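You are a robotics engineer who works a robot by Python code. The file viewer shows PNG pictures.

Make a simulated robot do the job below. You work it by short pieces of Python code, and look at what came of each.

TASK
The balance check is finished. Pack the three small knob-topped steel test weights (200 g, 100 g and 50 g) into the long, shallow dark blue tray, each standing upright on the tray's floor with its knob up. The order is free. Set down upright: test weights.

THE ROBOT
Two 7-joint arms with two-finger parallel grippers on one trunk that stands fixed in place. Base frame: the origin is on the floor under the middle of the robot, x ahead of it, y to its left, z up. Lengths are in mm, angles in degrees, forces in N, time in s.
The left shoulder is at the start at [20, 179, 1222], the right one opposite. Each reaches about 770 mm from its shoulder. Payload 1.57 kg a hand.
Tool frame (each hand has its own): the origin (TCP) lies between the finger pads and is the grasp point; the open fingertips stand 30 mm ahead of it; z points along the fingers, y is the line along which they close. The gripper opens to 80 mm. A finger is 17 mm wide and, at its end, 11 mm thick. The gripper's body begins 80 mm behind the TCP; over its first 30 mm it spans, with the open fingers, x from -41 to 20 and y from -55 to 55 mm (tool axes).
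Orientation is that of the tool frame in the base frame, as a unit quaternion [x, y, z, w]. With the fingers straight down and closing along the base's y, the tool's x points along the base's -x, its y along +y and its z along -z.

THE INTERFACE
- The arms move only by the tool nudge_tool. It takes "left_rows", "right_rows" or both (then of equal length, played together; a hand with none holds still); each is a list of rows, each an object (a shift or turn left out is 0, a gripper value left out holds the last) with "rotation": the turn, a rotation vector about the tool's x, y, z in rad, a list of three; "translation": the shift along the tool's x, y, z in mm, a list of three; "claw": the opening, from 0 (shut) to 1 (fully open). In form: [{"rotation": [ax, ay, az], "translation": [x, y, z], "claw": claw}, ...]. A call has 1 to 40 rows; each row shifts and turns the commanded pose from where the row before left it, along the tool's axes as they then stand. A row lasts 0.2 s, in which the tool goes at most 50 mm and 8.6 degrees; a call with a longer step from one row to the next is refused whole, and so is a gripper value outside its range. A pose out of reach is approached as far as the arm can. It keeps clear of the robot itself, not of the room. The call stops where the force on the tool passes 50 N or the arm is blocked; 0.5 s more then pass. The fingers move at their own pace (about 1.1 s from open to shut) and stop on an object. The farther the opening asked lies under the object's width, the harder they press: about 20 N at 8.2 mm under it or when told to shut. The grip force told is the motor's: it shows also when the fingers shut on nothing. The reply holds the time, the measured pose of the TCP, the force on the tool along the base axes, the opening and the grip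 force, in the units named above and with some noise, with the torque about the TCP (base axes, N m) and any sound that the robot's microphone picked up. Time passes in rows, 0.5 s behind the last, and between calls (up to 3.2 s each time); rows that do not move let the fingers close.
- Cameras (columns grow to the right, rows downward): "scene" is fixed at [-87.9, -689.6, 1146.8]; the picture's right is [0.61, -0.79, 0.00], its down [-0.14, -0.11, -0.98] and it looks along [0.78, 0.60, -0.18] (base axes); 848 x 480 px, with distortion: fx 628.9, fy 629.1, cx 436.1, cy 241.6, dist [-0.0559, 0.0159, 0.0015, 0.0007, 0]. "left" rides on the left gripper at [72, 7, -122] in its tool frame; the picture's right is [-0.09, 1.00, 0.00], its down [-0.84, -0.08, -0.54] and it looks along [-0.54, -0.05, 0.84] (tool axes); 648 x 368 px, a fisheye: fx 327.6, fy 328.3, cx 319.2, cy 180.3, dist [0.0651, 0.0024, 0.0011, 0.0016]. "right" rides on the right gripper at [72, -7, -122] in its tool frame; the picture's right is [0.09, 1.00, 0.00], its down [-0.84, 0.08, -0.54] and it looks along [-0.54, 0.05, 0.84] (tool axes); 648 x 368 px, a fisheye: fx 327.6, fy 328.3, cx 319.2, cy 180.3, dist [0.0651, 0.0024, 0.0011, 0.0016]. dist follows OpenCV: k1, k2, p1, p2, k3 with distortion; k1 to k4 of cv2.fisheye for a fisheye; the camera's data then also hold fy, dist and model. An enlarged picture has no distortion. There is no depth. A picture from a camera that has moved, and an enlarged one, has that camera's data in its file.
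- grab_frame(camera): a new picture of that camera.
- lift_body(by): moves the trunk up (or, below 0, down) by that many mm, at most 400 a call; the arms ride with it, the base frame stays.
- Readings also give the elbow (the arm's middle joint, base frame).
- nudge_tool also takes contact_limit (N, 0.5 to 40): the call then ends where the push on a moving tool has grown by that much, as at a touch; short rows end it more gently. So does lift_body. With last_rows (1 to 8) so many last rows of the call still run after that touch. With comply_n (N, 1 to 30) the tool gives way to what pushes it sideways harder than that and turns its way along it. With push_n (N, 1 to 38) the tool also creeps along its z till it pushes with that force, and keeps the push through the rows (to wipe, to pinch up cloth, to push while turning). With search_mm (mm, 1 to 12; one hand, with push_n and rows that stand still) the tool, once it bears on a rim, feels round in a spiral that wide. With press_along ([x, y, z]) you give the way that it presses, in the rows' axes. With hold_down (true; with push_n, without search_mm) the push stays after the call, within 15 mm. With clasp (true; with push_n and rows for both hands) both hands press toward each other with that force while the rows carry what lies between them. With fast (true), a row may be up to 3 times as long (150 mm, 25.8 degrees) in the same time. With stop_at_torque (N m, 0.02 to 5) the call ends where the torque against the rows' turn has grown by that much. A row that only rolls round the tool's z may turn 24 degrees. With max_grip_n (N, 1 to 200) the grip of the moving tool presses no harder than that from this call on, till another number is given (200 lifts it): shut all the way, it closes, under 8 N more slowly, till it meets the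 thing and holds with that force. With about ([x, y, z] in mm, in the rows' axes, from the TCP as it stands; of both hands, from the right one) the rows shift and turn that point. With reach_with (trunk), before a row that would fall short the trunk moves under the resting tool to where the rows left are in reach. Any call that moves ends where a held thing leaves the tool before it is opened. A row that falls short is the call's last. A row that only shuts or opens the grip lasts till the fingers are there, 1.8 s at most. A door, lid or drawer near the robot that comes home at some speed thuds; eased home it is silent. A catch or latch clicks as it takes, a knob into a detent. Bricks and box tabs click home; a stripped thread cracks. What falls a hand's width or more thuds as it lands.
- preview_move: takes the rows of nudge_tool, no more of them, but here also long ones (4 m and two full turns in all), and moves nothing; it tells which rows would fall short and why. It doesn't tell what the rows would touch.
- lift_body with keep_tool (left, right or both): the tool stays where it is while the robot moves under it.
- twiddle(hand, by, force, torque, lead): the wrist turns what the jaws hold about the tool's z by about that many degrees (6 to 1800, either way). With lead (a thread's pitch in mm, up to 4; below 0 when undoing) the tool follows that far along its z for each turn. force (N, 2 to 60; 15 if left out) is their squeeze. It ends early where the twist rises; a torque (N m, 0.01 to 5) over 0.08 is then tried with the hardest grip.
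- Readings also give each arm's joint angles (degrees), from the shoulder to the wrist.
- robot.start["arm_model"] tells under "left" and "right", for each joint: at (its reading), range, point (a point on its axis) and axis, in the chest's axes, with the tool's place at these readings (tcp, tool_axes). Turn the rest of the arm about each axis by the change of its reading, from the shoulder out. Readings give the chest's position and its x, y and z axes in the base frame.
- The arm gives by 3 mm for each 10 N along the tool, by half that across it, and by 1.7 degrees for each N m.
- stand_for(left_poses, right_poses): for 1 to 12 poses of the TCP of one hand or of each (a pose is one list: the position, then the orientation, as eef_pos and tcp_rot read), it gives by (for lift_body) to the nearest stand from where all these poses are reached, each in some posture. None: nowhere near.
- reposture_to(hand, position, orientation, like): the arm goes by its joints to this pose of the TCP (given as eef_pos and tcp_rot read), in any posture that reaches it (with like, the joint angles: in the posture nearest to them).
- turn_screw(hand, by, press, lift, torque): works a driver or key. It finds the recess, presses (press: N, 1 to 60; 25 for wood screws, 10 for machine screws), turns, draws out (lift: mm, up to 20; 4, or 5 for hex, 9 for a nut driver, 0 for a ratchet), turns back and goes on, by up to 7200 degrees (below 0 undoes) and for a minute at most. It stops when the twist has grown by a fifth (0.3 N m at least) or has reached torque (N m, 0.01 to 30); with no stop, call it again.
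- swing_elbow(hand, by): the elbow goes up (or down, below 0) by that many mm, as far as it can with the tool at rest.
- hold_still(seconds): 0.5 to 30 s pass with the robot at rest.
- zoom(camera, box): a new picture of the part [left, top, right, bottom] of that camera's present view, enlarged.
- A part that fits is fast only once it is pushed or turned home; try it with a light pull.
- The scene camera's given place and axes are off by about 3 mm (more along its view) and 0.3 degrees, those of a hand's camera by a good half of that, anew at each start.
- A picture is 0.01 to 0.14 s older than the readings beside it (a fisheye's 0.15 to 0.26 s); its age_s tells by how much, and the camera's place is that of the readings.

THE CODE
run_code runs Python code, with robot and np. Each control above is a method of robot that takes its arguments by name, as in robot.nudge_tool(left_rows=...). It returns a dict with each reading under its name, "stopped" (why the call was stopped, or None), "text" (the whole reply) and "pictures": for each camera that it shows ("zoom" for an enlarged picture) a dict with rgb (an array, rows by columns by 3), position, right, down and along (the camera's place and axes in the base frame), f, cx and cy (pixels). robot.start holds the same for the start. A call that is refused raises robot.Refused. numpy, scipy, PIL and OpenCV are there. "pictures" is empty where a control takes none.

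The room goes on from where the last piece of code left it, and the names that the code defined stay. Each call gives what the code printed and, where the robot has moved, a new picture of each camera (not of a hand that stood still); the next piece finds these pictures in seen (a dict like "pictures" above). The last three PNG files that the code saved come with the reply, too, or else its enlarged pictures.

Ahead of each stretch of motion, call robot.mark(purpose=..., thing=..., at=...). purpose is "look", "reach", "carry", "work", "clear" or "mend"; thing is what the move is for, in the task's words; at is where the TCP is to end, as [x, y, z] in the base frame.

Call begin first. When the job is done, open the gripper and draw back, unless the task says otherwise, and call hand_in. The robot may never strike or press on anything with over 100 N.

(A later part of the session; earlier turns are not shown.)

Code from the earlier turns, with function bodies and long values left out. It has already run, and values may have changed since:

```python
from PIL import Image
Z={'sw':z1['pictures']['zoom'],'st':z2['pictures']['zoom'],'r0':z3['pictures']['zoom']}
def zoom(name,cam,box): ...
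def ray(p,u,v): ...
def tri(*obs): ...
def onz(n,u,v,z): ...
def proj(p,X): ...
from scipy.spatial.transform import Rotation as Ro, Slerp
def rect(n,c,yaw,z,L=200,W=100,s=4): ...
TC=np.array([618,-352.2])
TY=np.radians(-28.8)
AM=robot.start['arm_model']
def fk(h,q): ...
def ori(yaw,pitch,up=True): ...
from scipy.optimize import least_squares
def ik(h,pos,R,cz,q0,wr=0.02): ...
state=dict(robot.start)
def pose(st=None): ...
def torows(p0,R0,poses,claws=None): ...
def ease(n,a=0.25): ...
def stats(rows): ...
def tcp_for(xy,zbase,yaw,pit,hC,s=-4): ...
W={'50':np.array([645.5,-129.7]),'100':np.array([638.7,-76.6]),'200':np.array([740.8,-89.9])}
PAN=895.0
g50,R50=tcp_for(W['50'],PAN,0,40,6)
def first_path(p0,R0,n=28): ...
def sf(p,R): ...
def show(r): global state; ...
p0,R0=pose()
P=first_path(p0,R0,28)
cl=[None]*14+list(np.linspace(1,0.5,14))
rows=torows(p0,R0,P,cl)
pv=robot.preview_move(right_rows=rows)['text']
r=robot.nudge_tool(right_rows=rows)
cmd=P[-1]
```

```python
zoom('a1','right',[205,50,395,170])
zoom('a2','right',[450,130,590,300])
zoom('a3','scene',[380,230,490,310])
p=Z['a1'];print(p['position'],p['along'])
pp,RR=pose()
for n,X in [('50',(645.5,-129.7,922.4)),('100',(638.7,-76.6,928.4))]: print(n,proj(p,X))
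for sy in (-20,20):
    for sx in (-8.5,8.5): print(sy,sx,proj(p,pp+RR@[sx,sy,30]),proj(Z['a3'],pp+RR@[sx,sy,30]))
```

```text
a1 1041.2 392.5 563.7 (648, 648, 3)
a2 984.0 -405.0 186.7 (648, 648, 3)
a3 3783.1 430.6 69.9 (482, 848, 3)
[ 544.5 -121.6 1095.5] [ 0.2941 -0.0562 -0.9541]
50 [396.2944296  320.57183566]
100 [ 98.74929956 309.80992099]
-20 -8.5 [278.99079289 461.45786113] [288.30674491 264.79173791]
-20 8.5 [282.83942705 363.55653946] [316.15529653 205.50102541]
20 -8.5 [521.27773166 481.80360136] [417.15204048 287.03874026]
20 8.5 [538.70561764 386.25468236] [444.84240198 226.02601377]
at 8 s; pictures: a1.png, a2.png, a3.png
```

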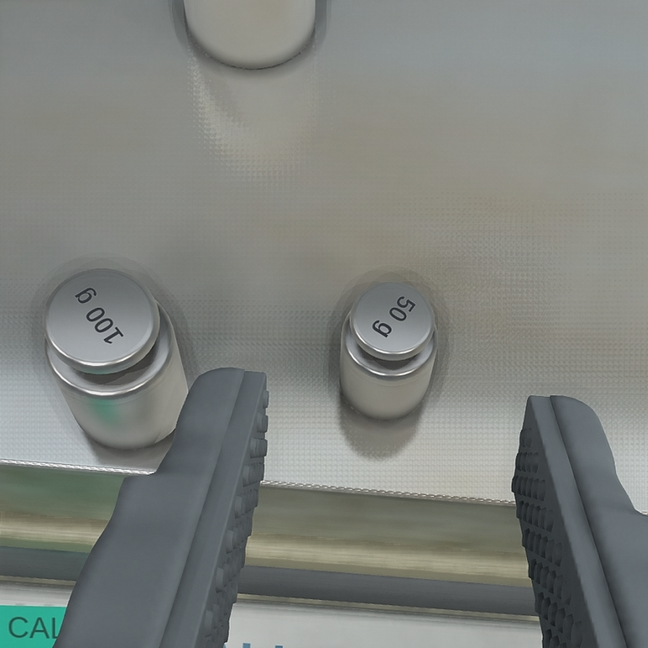

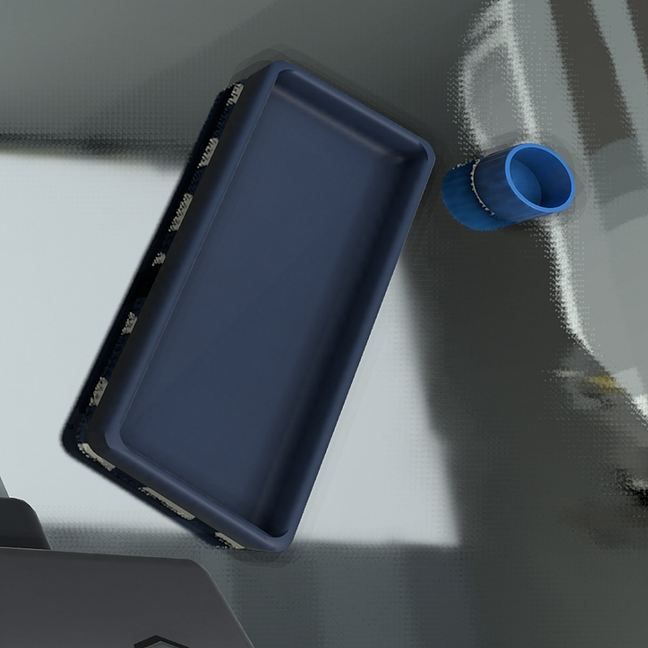

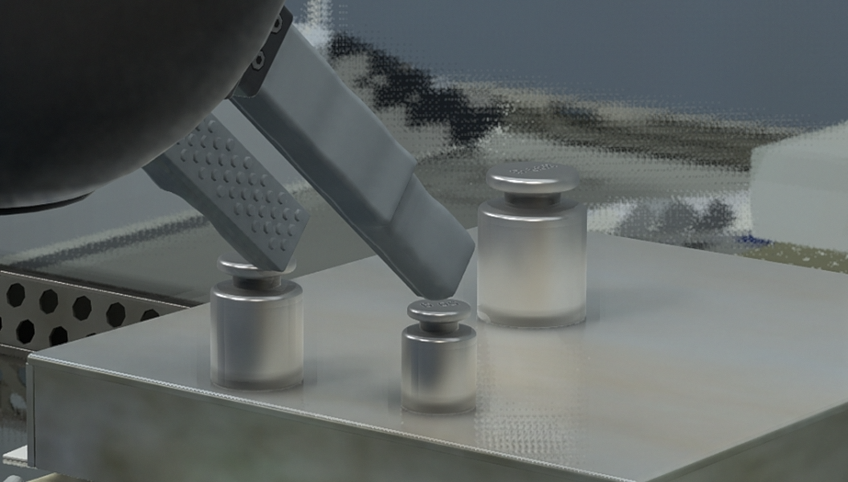

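```python
da=np.array([13,-9.6]);ds=np.array([5.5,-6])
def rel(a,s): return tri(('a1',*(np.array(a)+da)),('a3',*(np.array(s)+ds)))
print('50',rel((392,317),(439,305)))
print('100',rel((101,315),(257,257)))
print('200 base', onz('a1',249+13,10-9.6,896), 'top',tri(('a3',533+5.5,170-6),('lw',436,452)))
print('tray corners',tri(('st',158,292),('rt',380,133),('a2',290+6,548-5)),tri(('st',52,211),('rt',561,235),('a2',106+6,441-5)),tri(('st',480,131),('rt',307,568),('a2',278+6,62-5)),tri(('st',607,202),('rt',137,490),('a2',434+6,152-5)))
Image.fromarray(np.vstack([rect('a2',TC,TY,810.3),rect('a2',TC,TY,812)])).save('tray.png')
```

```text
50 (array([ 647.4, -130.9,  923.8]), [0.3, 0.3])
100 (array([638.3, -79.4, 930.6]), [0.4, 0.4])
200 base [743.  -94.2 896. ] top (array([741.5, -90.4, 936.5]), [1.6, 1.6])
tray corners (array([ 540.3, -342.6,  812.2]), [0.9, 1.9, 2.7]) (array([ 567.9, -293. ,  811.1]), [0.3, 1.0, 1.2]) (array([ 694.4, -363.5,  811.7]), [1.1, 1.2, 2.2]) (array([ 667.3, -412.7,  812. ]), [1.2, 1.1, 1.8])
at 8 s; pictures: tray.png
```

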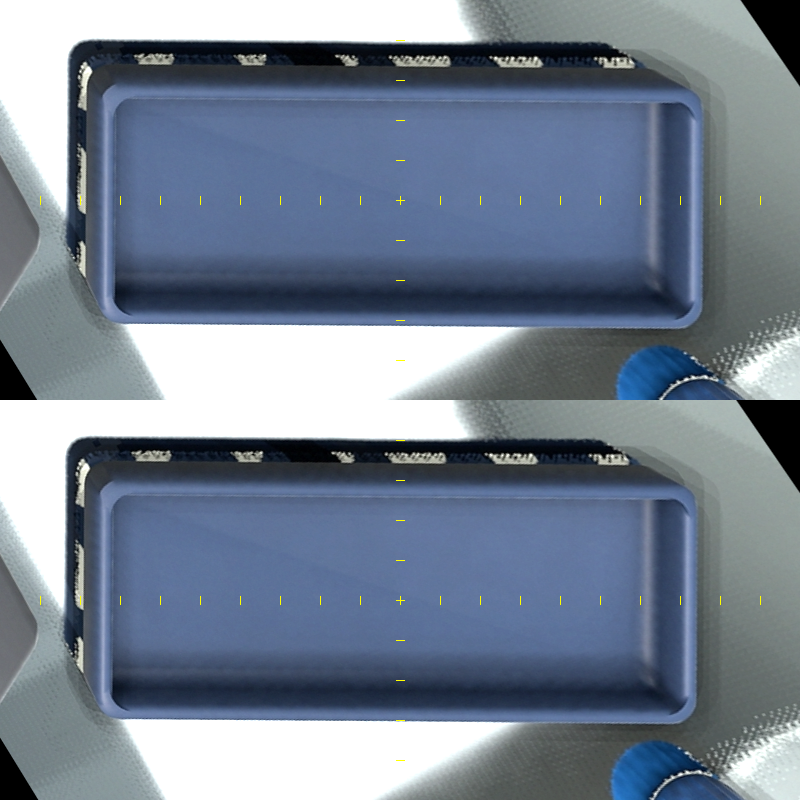

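```python
PAN=896.5
W['50']=np.array([647.4,-130.9]);W['100']=np.array([638.5,-78.8]);W['200']=np.array([742.3,-92.5])
g50,R50=tcp_for(W['50'],PAN,0,40,6.5)
cmd=(pose()[0],cmd[1])
def line(a,b,n):
    sl=Slerp([0,1],Ro.from_matrix([a[1],b[1]]))
    return [(a[0]+(b[0]-a[0])*s,sl(min(s,1)).as_matrix()) for s in ease(n,0.35)]
def go(P,cl=None,extra=[],**kw):
    global cmd
    rows=torows(cmd[0],cmd[1],P,cl)+extra;print(stats([r for r in rows if 'translation' in r]))
    pv=robot.preview_move(right_rows=rows)['text']
    assert 'every row' in pv,pv
    r=robot.nudge_tool(right_rows=rows,**kw);show(r);cmd=P[-1];print('cmd',cmd[0].round(1))
    return r
robot.mark(purpose='reach',thing='50 g test weight',at=g50.tolist())
r=go(line(cmd,(g50,R50),6),extra=[{'claw':0.5},{'claw':0.0}])
zoom('b1','right',[250,80,390,200]);zoom('b2','scene',[380,230,490,310])
```

```text
(6, np.float64(11.9), np.float64(0.0))
{'stopped': None, 'time': 10.1, 'left_eef_pos': [483.1, 94.3, 975.9], 'right_eef_pos': [631.9, -128.8, 928.5], 'right_tcp_rot': [0.905, 0.001, 0.425, -0.001], 'right_wrist_force': [-0.1, 0.5, 0.3], 'right_finger_gap': 17.6, 'right_grip_force': 19.8, 'right_joint angles': [83.2, 33.7, -86.6, 83.7, -138.6, 59.5, 62.4], 'right_elbow': [274.0, -315.2, 1068.3], 'chest position': [-0.4, 0.6, 1099.3]}
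["right joints allow a turn about the tool's z of: [140.0, -270.0]"]
cmd [ 633.9 -130.9  928.8]
b1 1459.1 319.9 511.3 (648, 648, 3)
b2 3783.1 430.6 69.9 (482, 848, 3)
at 10 s; pictures: scene, right, b1.png, b2.png
```

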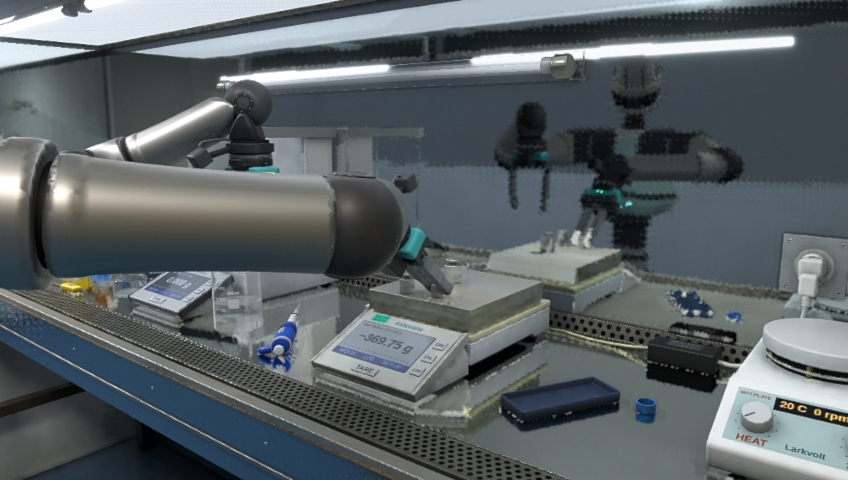

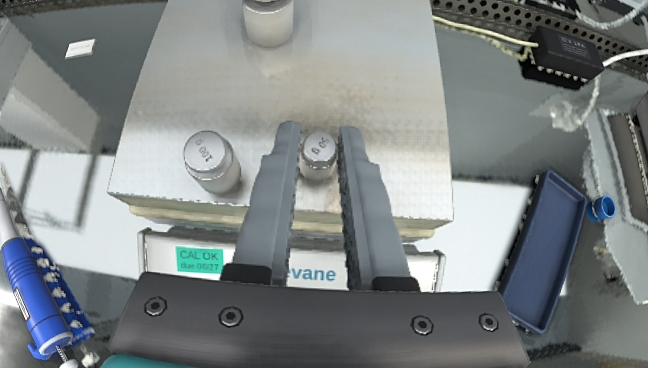

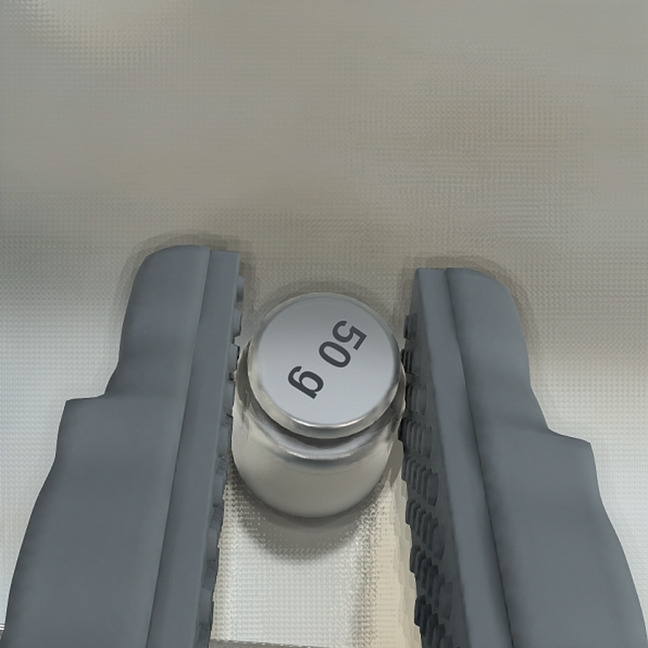

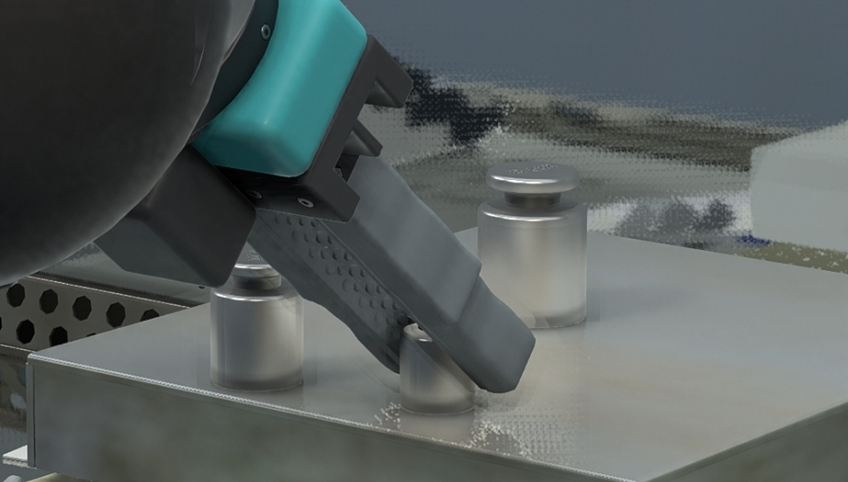

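```python
cmd=(cmd[0]+np.array([-2.05,1.5,-0.45]),cmd[1])   # the commanded pose carries on between calls
pp,RR=pose()
print('tip check',[proj(Z['b2'],cmd[0]+cmd[1]@[sx,19.8,30]).round() for sx in(-8.5,8.5)])
print('weight top',onz('b1',326+18,360-13.5,923.5),'cam',Z['b1']['position'],cmd[0])
from scipy.special import comb
def bez(ctrl,Ra,Rb,n,a0=0.3,a1=0.4,rs=(0.1,0.9)):
    C=np.array(ctrl,float);m=len(C)-1;t=np.linspace(0,1,600)
    B=sum(comb(m,i)*(t**i*(1-t)**(m-i))[:,None]*C[i] for i in range(m+1))
    L=np.r_[0,np.cumsum(np.linalg.norm(np.diff(B,axis=0),axis=1))];L/=L[-1]
    tt=(np.arange(n)+.5)/n;v=np.sin(np.minimum(1,np.minimum(tt/a0,(1-tt)/a1))*np.pi/2)**1.3;S=np.cumsum(v)/v.sum()
    sl=Slerp([0,1],Ro.from_matrix([Ra,Rb]));P=[]
    for s in S:
        u=np.clip((s-rs[0])/(rs[1]-rs[0]),0,1);u=u*u*(3-2*u)
        P.append((np.array([np.interp(s,L,B[:,k]) for k in range(3)]),sl(u).as_matrix()))
    return P
TYAW=-29.2;TC=np.array([617.9,-352.6]);FLOOR=802.5
ta=np.array([np.cos(np.radians(TYAW)),np.sin(np.radians(TYAW))]);tb=np.array([-ta[1],ta[0]])
t50,Rt50=tcp_for(TC+44*ta,FLOOR,TYAW,40,6.2,s=-3)
over=t50+[0,0,20]
a=cmd[0]
P=bez([a,a+[0,0,60],[636,-260,990],over+[0,0,150],over],cmd[1],Rt50,15)
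for p,R in P: print(p.round())
robot.mark(purpose='carry',thing='50 g test weight',at=t50.tolist())
r=go(P)
zoom('c1','right',[230,50,410,230]);zoom('c2','scene',[520,340,650,430])
```

```text
tip check [array([509., 390.]), array([535., 331.])]
weight top [ 646.6 -131.1  923.5] cam [ 585.2 -122.1 1061.1] [ 631.83236139 -129.4         928.34500606]
[ 632. -130.  932.]
[ 632. -133.  944.]
[ 633. -149.  960.]
[ 634. -176.  972.]
[ 635. -207.  979.]
[ 636. -238.  981.]
[ 638. -270.  979.]
[ 640. -301.  971.]
[ 641. -329.  956.]
[ 642. -350.  932.]
[ 643. -361.  906.]
[ 644. -365.  883.]
[ 644. -367.  866.]
[ 644. -367.  857.]
[ 644. -367.  854.]
(15, np.float64(31.9), np.float64(5.1))
{'stopped': 'stopped in row 10 (right hand): the held thing left the tool; the commanded pose is now the measured one', 'time': 12.4, 'left_eef_pos': [483.0, 94.4, 976.0], 'right_eef_pos': [640.1, -303.3, 970.8], 'right_tcp_rot': [0.895, -0.147, 0.416, 0.066], 'right_wrist_force': [0.8, -0.5, -0.6], 'right_finger_gap': 0.1, 'right_grip_force': 16.0, 'right_joint angles': [84.2, 45.3, -80.9, 76.9, -135.7, 63.1, 58.3], 'right_elbow': [245.8, -366.5, 1090.3], 'chest position': [-0.1, -0.1, 1108.5]}
["right joints allow a turn about the tool's z of: [140.0, -250.0]", 'heard: thud', 'stopped in row 10 (right hand): the held thing left the tool; the commanded pose is now the measured one']
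cmd [ 643.6 -367.   854.5]
c1 1105.5 320.9 472.0 (648, 648, 3)
c2 3312.4 -365.8 -518.7 (482, 848, 3)
at 13 s; pictures: scene, right, c1.png, c2.png
```

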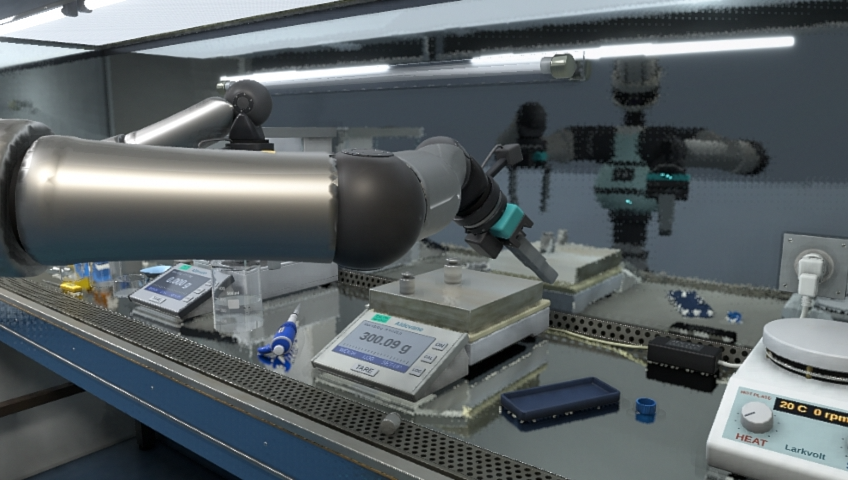

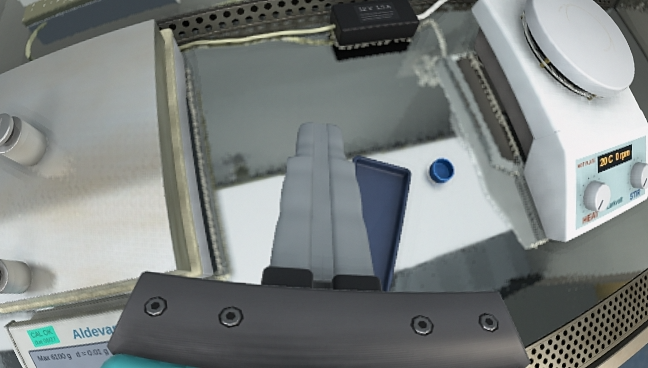

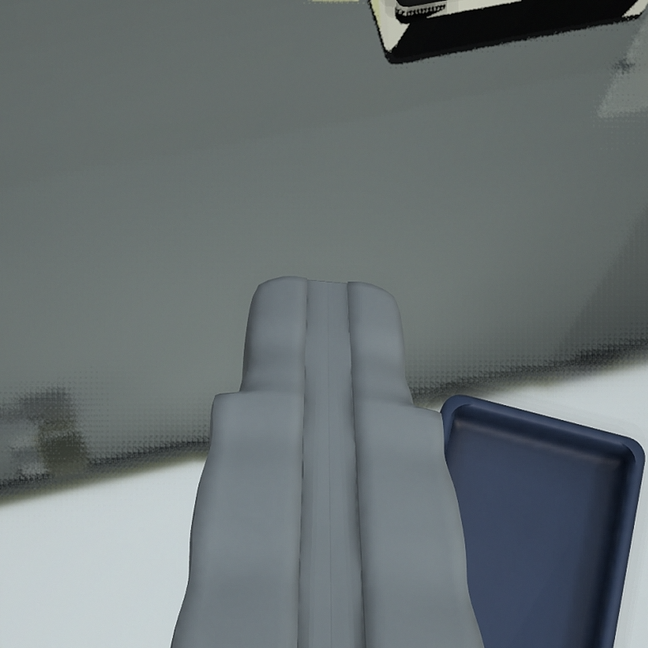

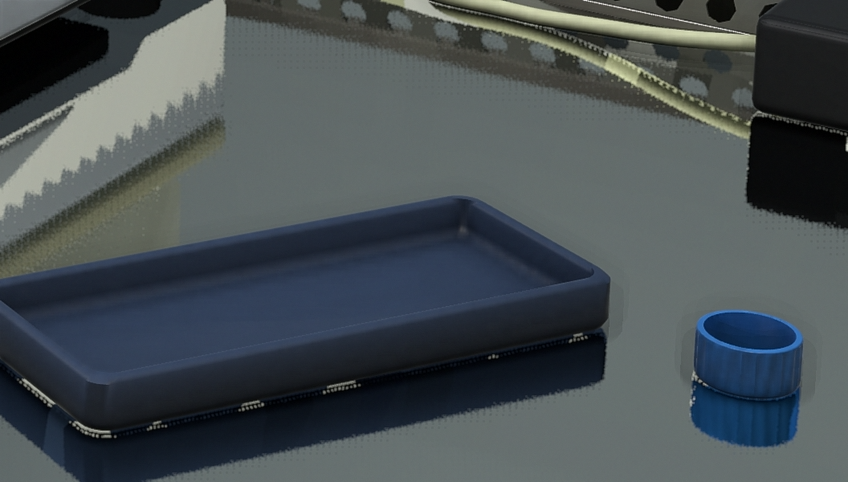

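```python
cmd=pose()
zoom('d1','scene',[330,385,450,460]);zoom('d2','scene',[290,300,500,470])
p=robot.grab_frame(camera='left')['pictures']['left'];Image.fromarray(p['rgb']).resize((1296,736)).save('d3.png')
print(onz('d1',424,240,809))
```

```text
d1 3980.1 718.3 -909.1 (482, 848, 3)
d2 1762.5 540.6 -163.7 (482, 848, 3)
[ 423.4 -229.4  809. ]
at 13 s; pictures: d1.png, d2.png, d3.png
```

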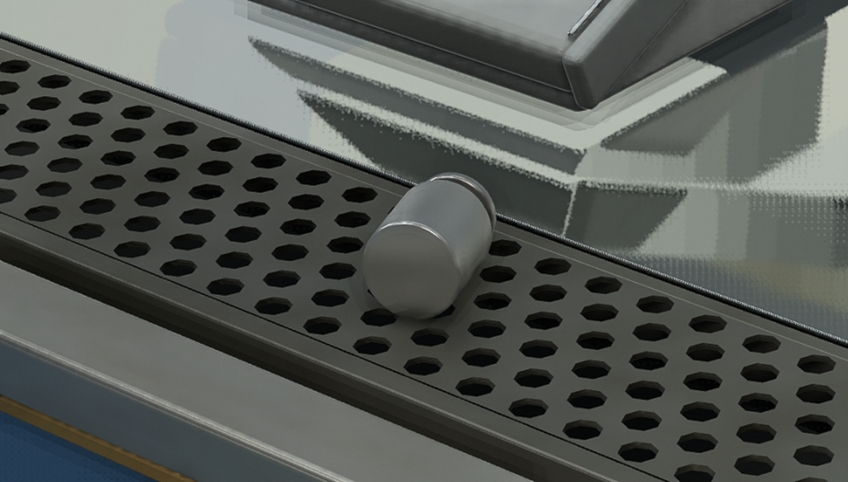

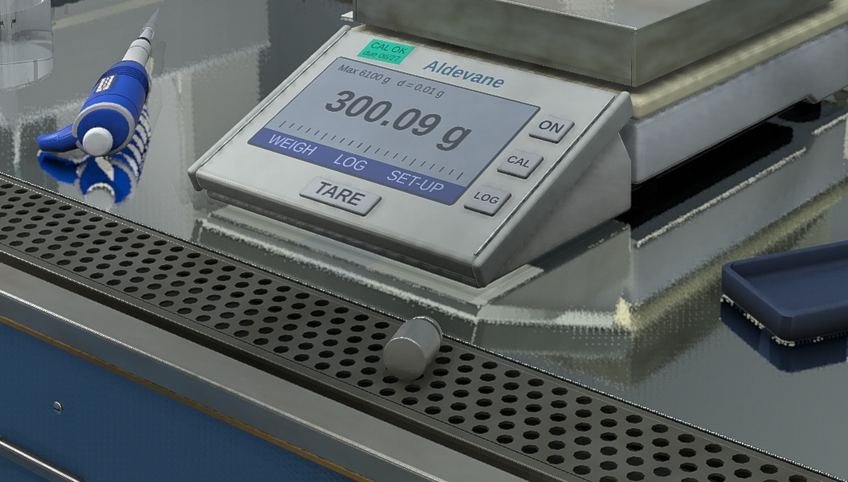

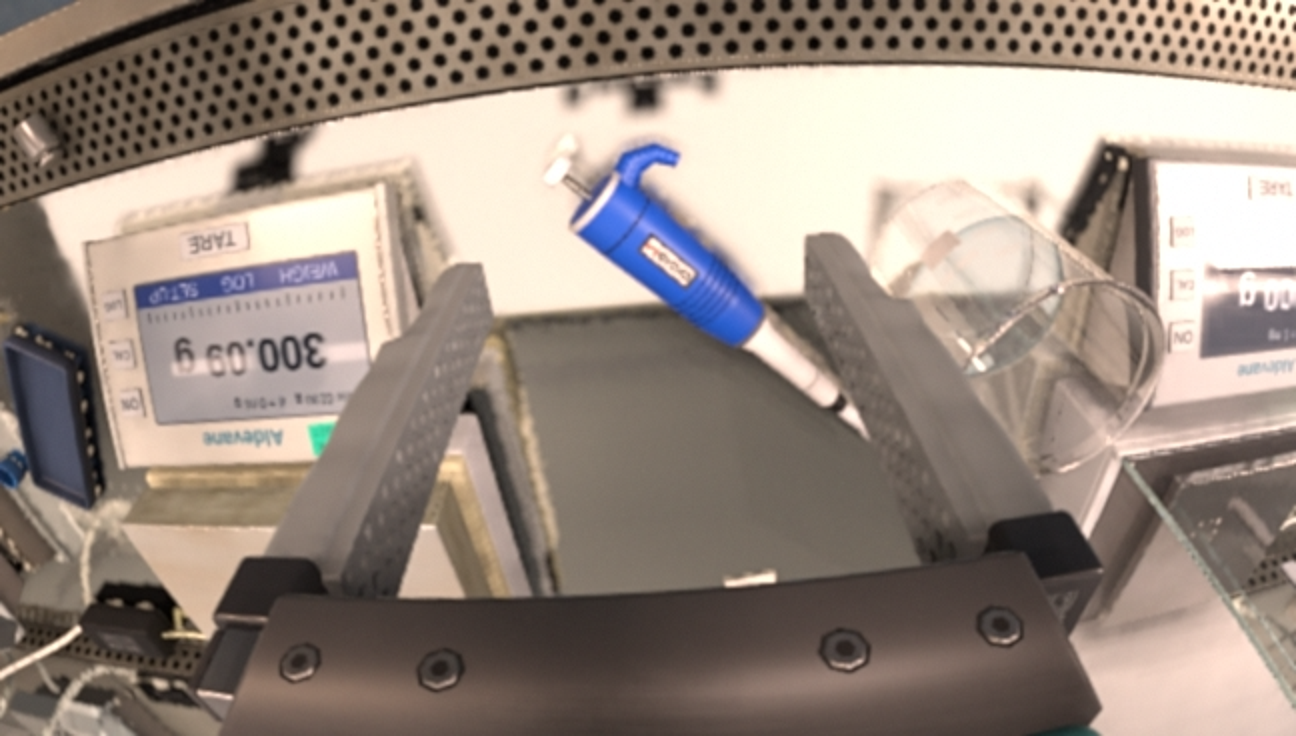

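```python
CAMP=np.array([72.3,-6.6,-122.]);CAMR=np.array([[0.0911,0.9958,0],[-0.8361,0.0766,-0.5431],[-0.5408,0.0494,0.8397]])
def toolcam(p,T=(np.zeros(3),np.eye(3)),dp=np.zeros(3)):
    q=dict(p);q['position']=T[0]+T[1]@(CAMP+dp);q['right'],q['down'],q['along']=[T[1]@v for v in CAMR];return q
for n,g,obs in [('a1',40+2,[(266,373),(529,396)]),('b1',17.6+2,[(240,252),(416,268)]),('r0',80+2,[(121,71),(526,104)])]:
    q=toolcam(Z[n]);print(n,[(proj(q,[8.5,s*g/2,30]).round(1),o) for s,o in zip((-1,1),obs)])
zoom('e1','left',[0,45,50,95])
zoom('e2','scene',[365,405,415,440])
```

```text
a1 [(array([262.5, 368.2]), (266, 373)), (array([530.5, 391.2]), (529, 396))]
b1 [(array([238.8, 246. ]), (240, 252)), (array([414.1, 261. ]), (416, 268))]
r0 [(array([116.5,  65.2]), (121, 71)), (array([529. , 100.5]), (526, 104))]
e1 1735.0 2434.5 1121.1 (648, 648, 3)
e2 8551.0 1054.6 -2227.5 (482, 848, 3)
at 13 s; pictures: e1.png, e2.png
```

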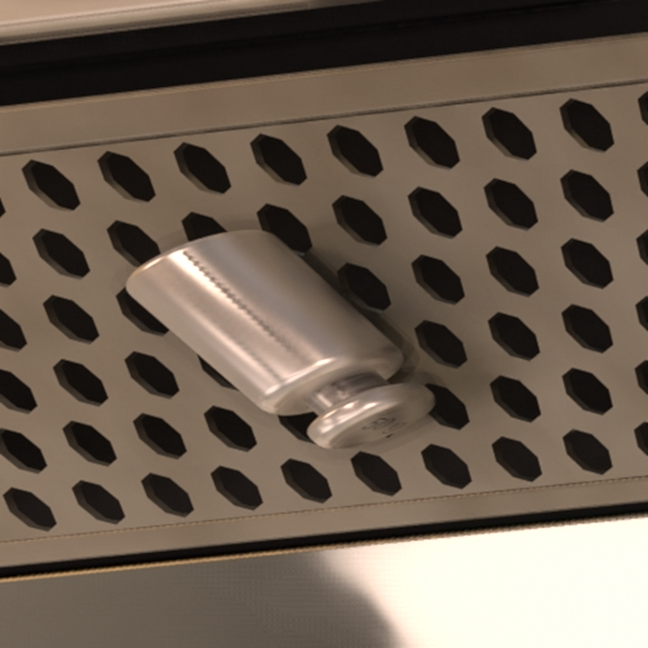

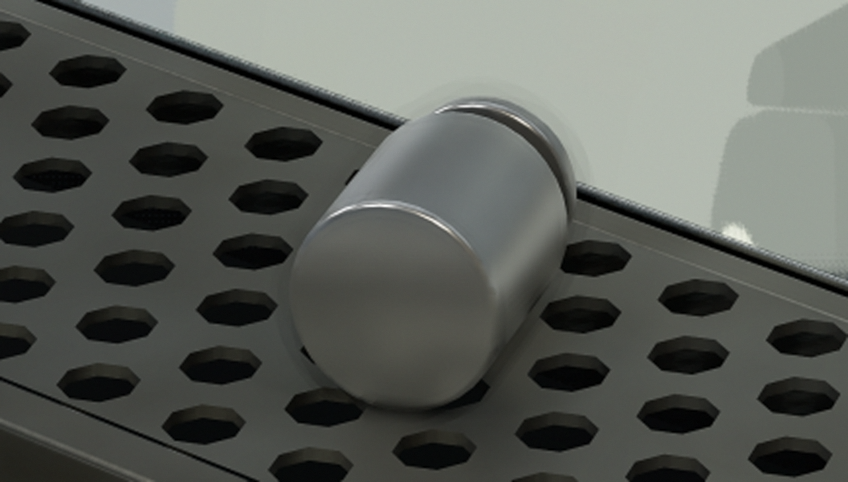

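```python
b=tri(('e2',394,306),('e1',195,259));k=tri(('e2',488,184),('e1',374,420));print(b,k)
d=k[0]-b[0];print(np.linalg.norm(d),np.degrees(np.arctan2(d[1],d[0])))
print(onz('e2',394,306,811),onz('e2',488,184,811),onz('e1',195,259,811),onz('e1',374,420,811))
DP=np.array([-0.7,-0.1,0])
q=toolcam(Z['a1'],(np.array([589.85,-129.7,962.15]),ori(0,40)),DP);Z['a1c']=q
print('100',tri(('a1c',101,315),('sw',227,197)),'50',tri(('a1c',392,317),('sw',409,245)), onz('a1c',249,10,896))
for nm,xy,zb,yaw,pit,hC,s in [('100',(638,-77.5),896,0,25,3.5,-9),('200',(741.5,-91),896,5,25,11,-9),('far',TC+44*ta,803,TYAW,25,3.5,-9),('mid',TC,803,TYAW,25,11,-9),('near',TC-44*ta,803,-20,20,4,-3)]:
    p,R=tcp_for(xy,zb,yaw,pit,hC,s);qq,e=ik('right',p,R,1100,np.array(state['right_joint angles']));print(nm,p.round(),qq.round(),round(e,1),(fk('right',qq)[2][3]+[0,0,1100]).round())
for pit in (105,110,115):
    qq,e=ik('right',np.array([433,-225,832]),ori(25,pit),1100,np.array([100,50,-110,70,-100,90,60.]));print(pit,qq.round(),round(e,1),(fk('right',qq)[2][3]+[0,0,1100]).round())
```

```text
(array([ 411.5, -236. ,  809.3]), [0.8, 0.8]) (array([ 435.1, -226.3,  808.6]), [0.4, 0.4])
25.525281585126553 22.34349311738142
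[ 410.1 -238.1  811. ] [ 431.9 -229.5  811. ] [ 411.  -233.1  811. ] [ 434.6 -223.2  811. ]
100 (array([636.3, -77.8, 928.9]), [0.7, 0.7]) 50 (array([ 645.3, -129.6,  921.9]), [0.8, 0.8]) [738.4 -91.3 896. ]
100 [623. -78. 920.] [  82.   29.  -97.   90. -164.   60.   88.] 0.0 [ 285. -297. 1060.]
200 [727. -92. 927.] [  78.   17.  -83.   52. -152.   35.   59.] 0.0 [ 301. -237. 1044.]
far [ 644. -367.  827.] [  85.   38. -122.   65. -164.   47.  114.] 0.1 [ 260. -342. 1062.]
mid [ 605. -345.  834.] [  94.   40. -134.   82. -164.   56.  124.] 0.1 [ 256. -352. 1095.]
near [ 559. -324.  825.] [ 102.   38. -147.   95. -164.   61.  132.] 33.3 [ 260. -345. 1126.]
105 [  90.   40. -103.   79.  -84.   91.   14.] 0.0 [ 261. -345. 1094.]
110 [  89.   36. -103.   73.  -83.   96.   11.] 0.0 [ 271. -329. 1090.]
115 [  88.   32. -103.   66.  -82.  101.    9.] 0.0 [ 281. -310. 1085.]
at 13 s; pictures: none, as the robot has not moved
```

```python
def margin(p,R,cz):
    out=[]
    for j3 in range(-140,-20,15):
        lo,hi=np.array(AM['right']['range']).T;lo=lo.copy();hi=hi.copy();lo[4]=-260
        def f(q):
            pp,Rq,_=fk('right',q);return np.r_[pp+[0,0,cz]-p,200*Ro.from_matrix(Rq@R.T).as_rotvec(),q[2]-j3]
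        r=least_squares(f,np.array([80,38,j3,75,-150,50,90.]),bounds=(lo,hi))
        out.append(int(r.x[4]) if r.cost<.5 else None)
    return out
print('j3',list(range(-140,-20,15)))
for cz in (1100,1050,1010):
  for nm,xy,yaw,pit,hC,s in [('far',TC+44*ta,TYAW,25,3.5,-9),('far',TC+44*ta,TYAW,30,3.5,-9),('mid',TC,TYAW,25,11,-9),('mid',TC,TYAW,30,11,-9),('near',TC-44*ta,-20,20,4,-3),('near',TC-44*ta,-29,25,4,-3),('near',TC-44*ta,-20,25,4,-3),('near',TC-44*ta,-25,30,4,-3)]:
    p,R=tcp_for(xy,803,yaw,pit,hC,s);print(cz,nm,yaw,pit,margin(p,R,cz))
```

```text
j3 [-140, -125, -110, -95, -80, -65, -50, -35]
1100 far -29.2 25 [-159, -163, -167, -171, -175, -179, -184, -189]
1100 far -29.2 30 [-149, -153, -157, -161, -166, -170, -175, -181]
1100 mid -29.2 25 [-162, -166, -169, -173, -176, -180, -184, -189]
1100 mid -29.2 30 [-154, -158, -161, -164, -168, -172, -176, -181]
1100 near -20 20 [-182, -185, -187, -189, -190, -191, -193, -194]
1100 near -29 25 [-166, -170, -173, -177, -180, -183, -187, -192]
1100 near -20 25 [-176, -177, -179, -180, -181, -182, -183, -185]
1100 near -25 30 [-163, -165, -167, -170, -172, -174, -177, -181]
1050 far -29.2 25 [-154, -158, -161, -165, -169, -173, -178, -183]
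1050 far -29.2 30 [-144, -148, -152, -156, -160, -165, -170, -176]
1050 mid -29.2 25 [-157, -161, -164, -167, -170, -174, -178, -183]
1050 mid -29.2 30 [-149, -152, -155, -159, -162, -166, -171, -176]
1050 near -20 20 [-177, -179, -180, -182, -183, -184, -185, -186]
1050 near -29 25 [-161, -164, -168, -171, -174, -177, -181, -185]
1050 near -20 25 [-170, -171, -172, -173, -174, -175, -176, -178]
1050 near -25 30 [-157, -159, -161, -163, -165, -168, -171, -175]
1010 far -29.2 25 [-150, -153, -157, -161, -164, -169, -173, -179]
1010 far -29.2 30 [-139, -143, -147, -152, -156, -161, -166, -173]
1010 mid -29.2 25 [-153, -156, -159, -162, -166, -169, -174, -179]
1010 mid -29.2 30 [-144, -147, -151, -154, -158, -162, -167, -173]
1010 near -20 20 [-172, -174, -175, -176, -177, -178, -179, -181]
1010 near -29 25 [-156, -160, -163, -165, -168, -172, -176, -181]
1010 near -20 25 [-164, -165, -166, -167, -168, -169, -171, -173]
1010 near -25 30 [-152, -154, -156, -158, -160, -163, -166, -170]
at 13 s; pictures: none, as the robot has not moved
```

```python
cmd=pose()
def chain(poses,step=60):
    P=[];a=poses[0]
    for b in poses[1:]:
        ang=np.degrees(Ro.from_matrix(a[1].T@b[1]).magnitude())
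        n=int(max(1,np.ceil(np.linalg.norm(b[0]-a[0])/step),np.ceil(ang/25)))
        sl=Slerp([0,1],Ro.from_matrix([a[1],b[1]]))
        P+=[(a[0]+(b[0]-a[0])*(i+1)/n,sl((i+1)/n).as_matrix()) for i in range(n)];a=b
    return P
def up(T,h): return (T[0]+[0,0,h],T[1])
for pit in (25,28,30,33):
    g=tcp_for((637,-77.7),896,0,pit,3.5,-9);t=tcp_for(TC+44*ta,803,TYAW,pit,3.5,-9)
    g2=tcp_for((740,-91),896,5,pit,11,-9);t2=tcp_for(TC,803,TYAW,pit,11,-9)
    P=chain([cmd,up(g,30),g,up(g,30),up(t,110),t,up(t,110),up(g2,20),g2,up(g2,20),up(t2,110),t2],90)
    print(pit,len(P),robot.preview_move(right_rows=torows(*cmd,P))['text'])
for dz in (0,60,90):
  for yaw,pit in ((-29,25),(-29,30),(-35,25),(-33,28)):
    pk=(np.array([433,-225,832.+dz]),ori(23,90+pit));t=tcp_for(TC-44*ta,803+dz,yaw,pit,4,-3)
    P=chain([cmd,up(pk,80),pk,up(pk,20),(np.array([490,-290,860.+dz]),ori(-5,70)),up(t,20),t],50)
    print(dz,yaw,pit,len(P),robot.preview_move(right_rows=torows(*cmd,P))['text'])
```

```text
25 25 every row is in reach
28 25 every row is in reach
30 25 every row is in reach
33 25 every row is in reach
0 -29 25 15 every row is in reach
0 -29 30 14 every row is in reach
0 -35 25 15 every row is in reach
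0 -33 28 15 every row is in reach
60 -29 25 15 every row is in reach
60 -29 30 14 every row is in reach
60 -35 25 15 every row is in reach
60 -33 28 15 every row is in reach
90 -29 25 15 every row is in reach
90 -29 30 14 every row is in reach
90 -35 25 15 every row is in reach
90 -33 28 15 every row is in reach
at 13 s; pictures: scene
```

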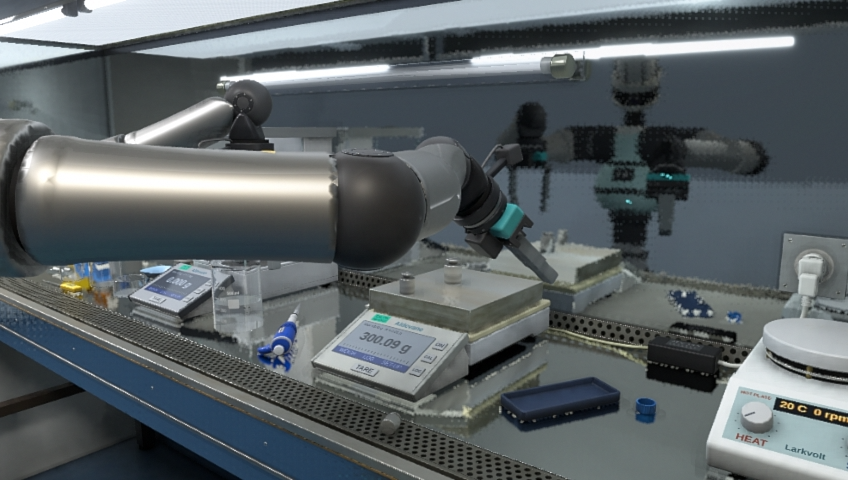

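```python
PAN=895.7;W['100']=np.array([637.2,-77.6])
g100,R100=tcp_for(W['100'],PAN,0,30,4,-8);pre=g100-52*R100[:,2]
a=cmd[0]
P=bez([a,[610,-220,972],pre+[-15,-10,12],pre],cmd[1],R100,11,a0=.3,a1=.45,rs=(0,0.95))
for p,R in P: print(p.round())
robot.mark(purpose='reach',thing='100 g test weight',at=g100.tolist())
r=go(P,cl=[0.58]*len(P))
zoom('f1','right',[225,40,415,190]);zoom('f2','scene',[360,230,470,310])
q=toolcam(Z['f1'],cmd,DP);print(proj(q,[*W['100'],929]))
```

```text
[ 638. -299.  971.]
[ 632. -282.  971.]
[ 623. -255.  970.]
[ 613. -225.  969.]
[ 603. -195.  967.]
[ 593. -165.  965.]
[ 585. -136.  961.]
[ 578. -110.  958.]
[576. -90. 953.]
[577. -79. 950.]
[578. -78. 948.]
(11, np.float64(31.4), np.float64(4.3))
{'stopped': None, 'time': 15.2, 'left_eef_pos': [483.1, 94.4, 975.8], 'right_eef_pos': [579.3, -75.5, 948.5], 'right_tcp_rot': [0.866, -0.001, 0.5, 0.001], 'right_wrist_force': [-0.2, 0.1, -1.0], 'right_finger_gap': 46.1, 'right_grip_force': 0.1, 'right_joint angles': [78.9, 33.5, -85.8, 102.5, -157.5, 71.8, 78.8], 'right_elbow': [273.5, -314.9, 1057.8], 'chest position': [-0.5, -0.8, 1105.5]}
["right joints allow a turn about the tool's z of: [100.0, -300.0]"]
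cmd [578.4 -77.6 948.1]
f1 1036.7 320.8 546.9 (648, 648, 3)
f2 3783.1 551.3 69.9 (482, 848, 3)
[328.19727199 270.14136548]
at 15 s; pictures: scene, right, f1.png, f2.png
```

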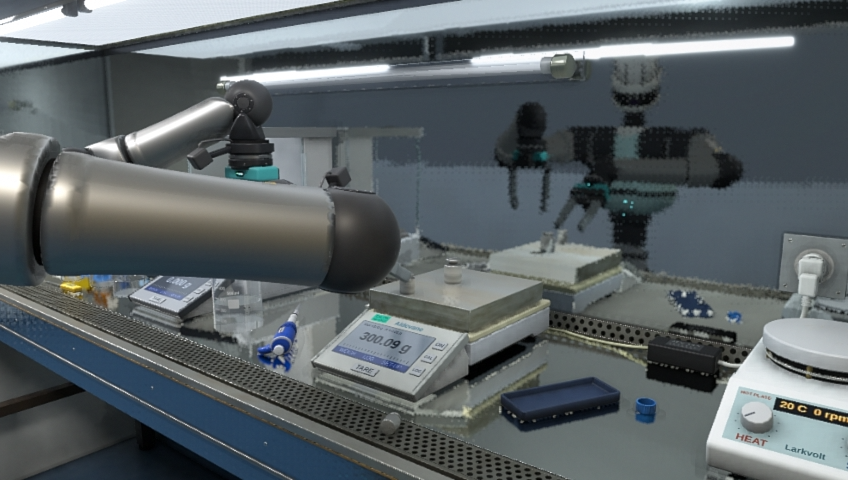

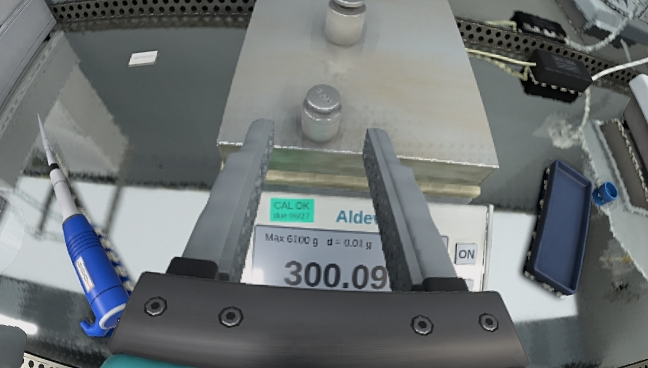

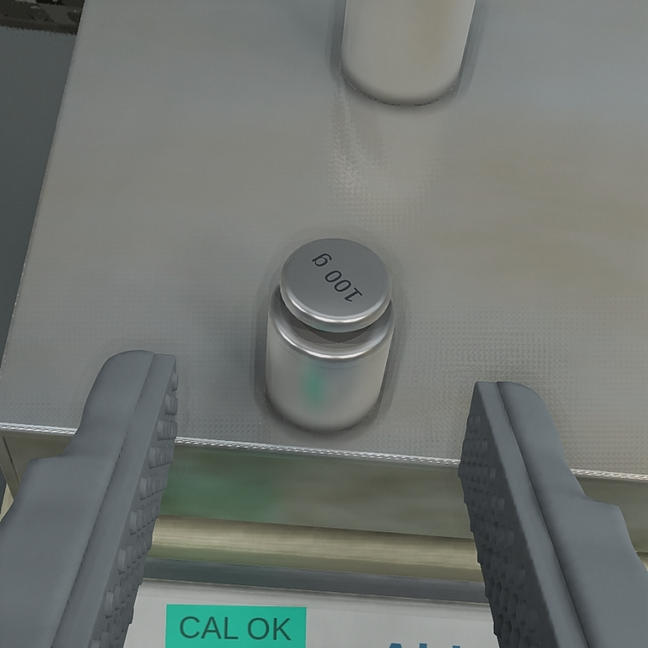

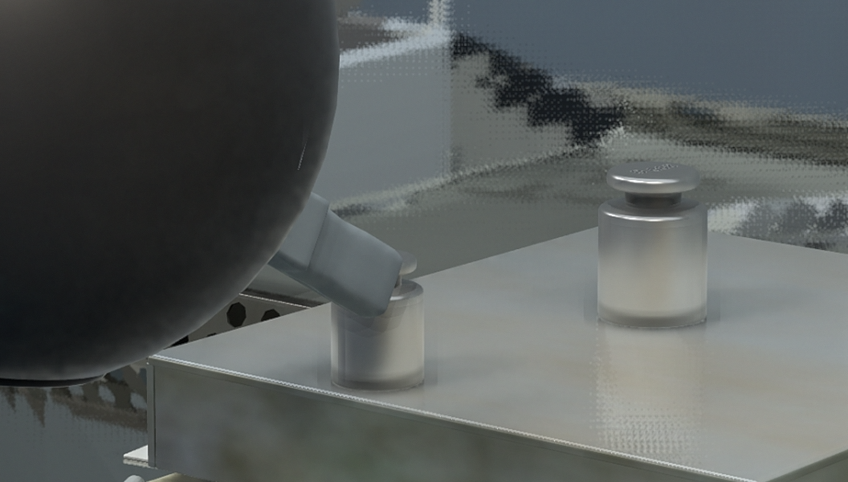

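```python
e=onz_=None
Z['f1c']=toolcam(Z['f1'],cmd,DP);est=onz('f1c',336,279,929);print(est)
cmd=(cmd[0]+np.r_[W['100']-est[:2],0.3],cmd[1]);print(cmd[0])
r=go(line(cmd,(g100,R100),6),extra=[{'claw':0.58},{'claw':0.0},{},{}],max_grip_n=10)
zoom('g1','right',[250,80,390,200]);zoom('g2','scene',[360,230,470,310])
```

```text
[635.3 -79.1 929. ]
[580.33591689 -76.1        948.36121593]
(6, np.float64(11.2), np.float64(0.0))
{'stopped': None, 'time': 18.5, 'left_eef_pos': [483.1, 94.3, 975.9], 'right_eef_pos': [623.3, -78.6, 921.2], 'right_tcp_rot': [0.866, -0.001, 0.5, 0.0], 'right_wrist_force': [1.1, -0.3, -0.6], 'right_finger_gap': 23.4, 'right_grip_force': 9.4, 'right_joint angles': [76.7, 29.0, -86.0, 88.8, -158.8, 62.6, 76.2], 'right_elbow': [283.2, -296.1, 1045.4], 'chest position': [-0.5, -0.8, 1105.5]}
["right joints allow a turn about the tool's z of: [100.0, -290.0]"]
cmd [623.5 -77.6 922.1]
g1 1459.1 319.9 511.3 (648, 648, 3)
g2 3783.1 551.3 69.9 (482, 848, 3)
at 19 s; pictures: scene, right, g1.png, g2.png
```

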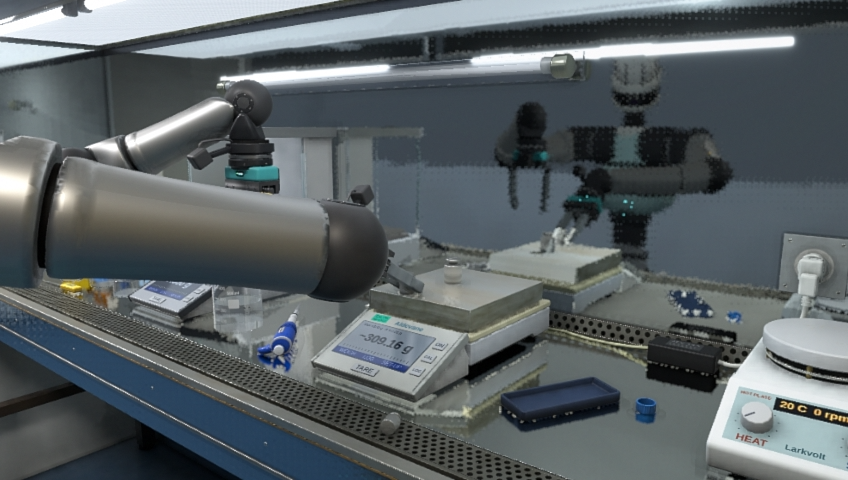

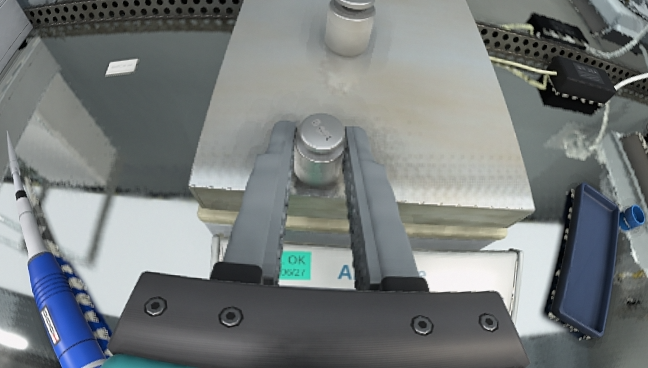

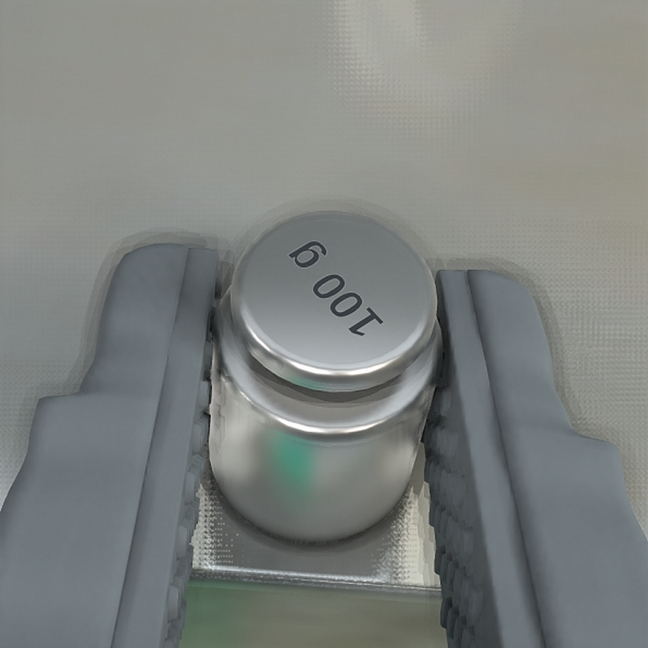

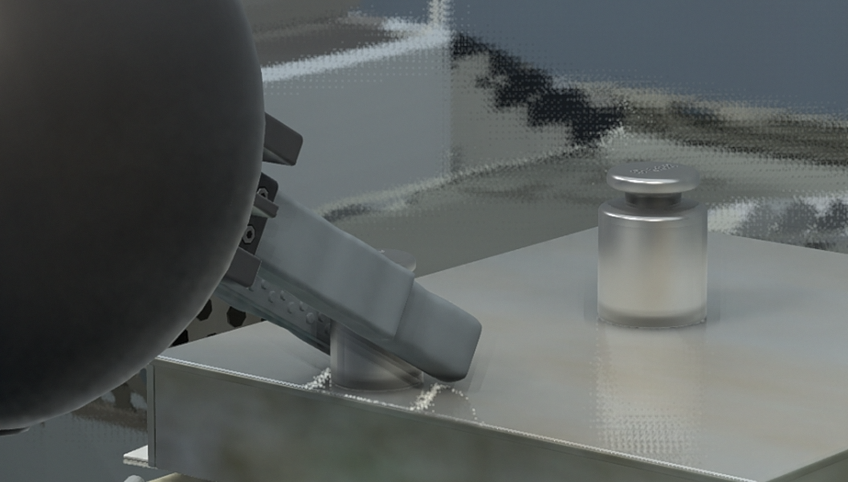

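```python
t100,Rt100=tcp_for(TC+44*ta,803,TYAW,30,4,-8)
robot.mark(purpose='carry',thing='100 g test weight',at=t100.tolist())
r=go(line(cmd,up(cmd,8),3),extra=[{},{}])
zoom('h1','right',[250,80,390,200]);zoom('h2','scene',[360,230,470,310])
```

```text
(3, np.float64(3.4), np.float64(0.0))
{'stopped': None, 'time': 19.6, 'left_eef_pos': [483.2, 94.3, 975.9], 'right_eef_pos': [623.8, -77.6, 929.9], 'right_tcp_rot': [0.866, -0.001, 0.5, 0.001], 'right_wrist_force': [-0.4, -0.8, -1.1], 'right_finger_gap': 23.4, 'right_grip_force': 9.6, 'right_joint angles': [77.5, 29.1, -85.5, 89.2, -157.7, 63.3, 75.4], 'right_elbow': [282.0, -297.0, 1045.8], 'chest position': [-0.4, -0.8, 1105.5]}
["right joints allow a turn about the tool's z of: [110.0, -290.0]"]
cmd [623.5 -77.6 930.1]
h1 1459.1 319.9 511.3 (648, 648, 3)
h2 3783.1 551.3 69.9 (482, 848, 3)
at 20 s; pictures: scene, right, h1.png, h2.png
```

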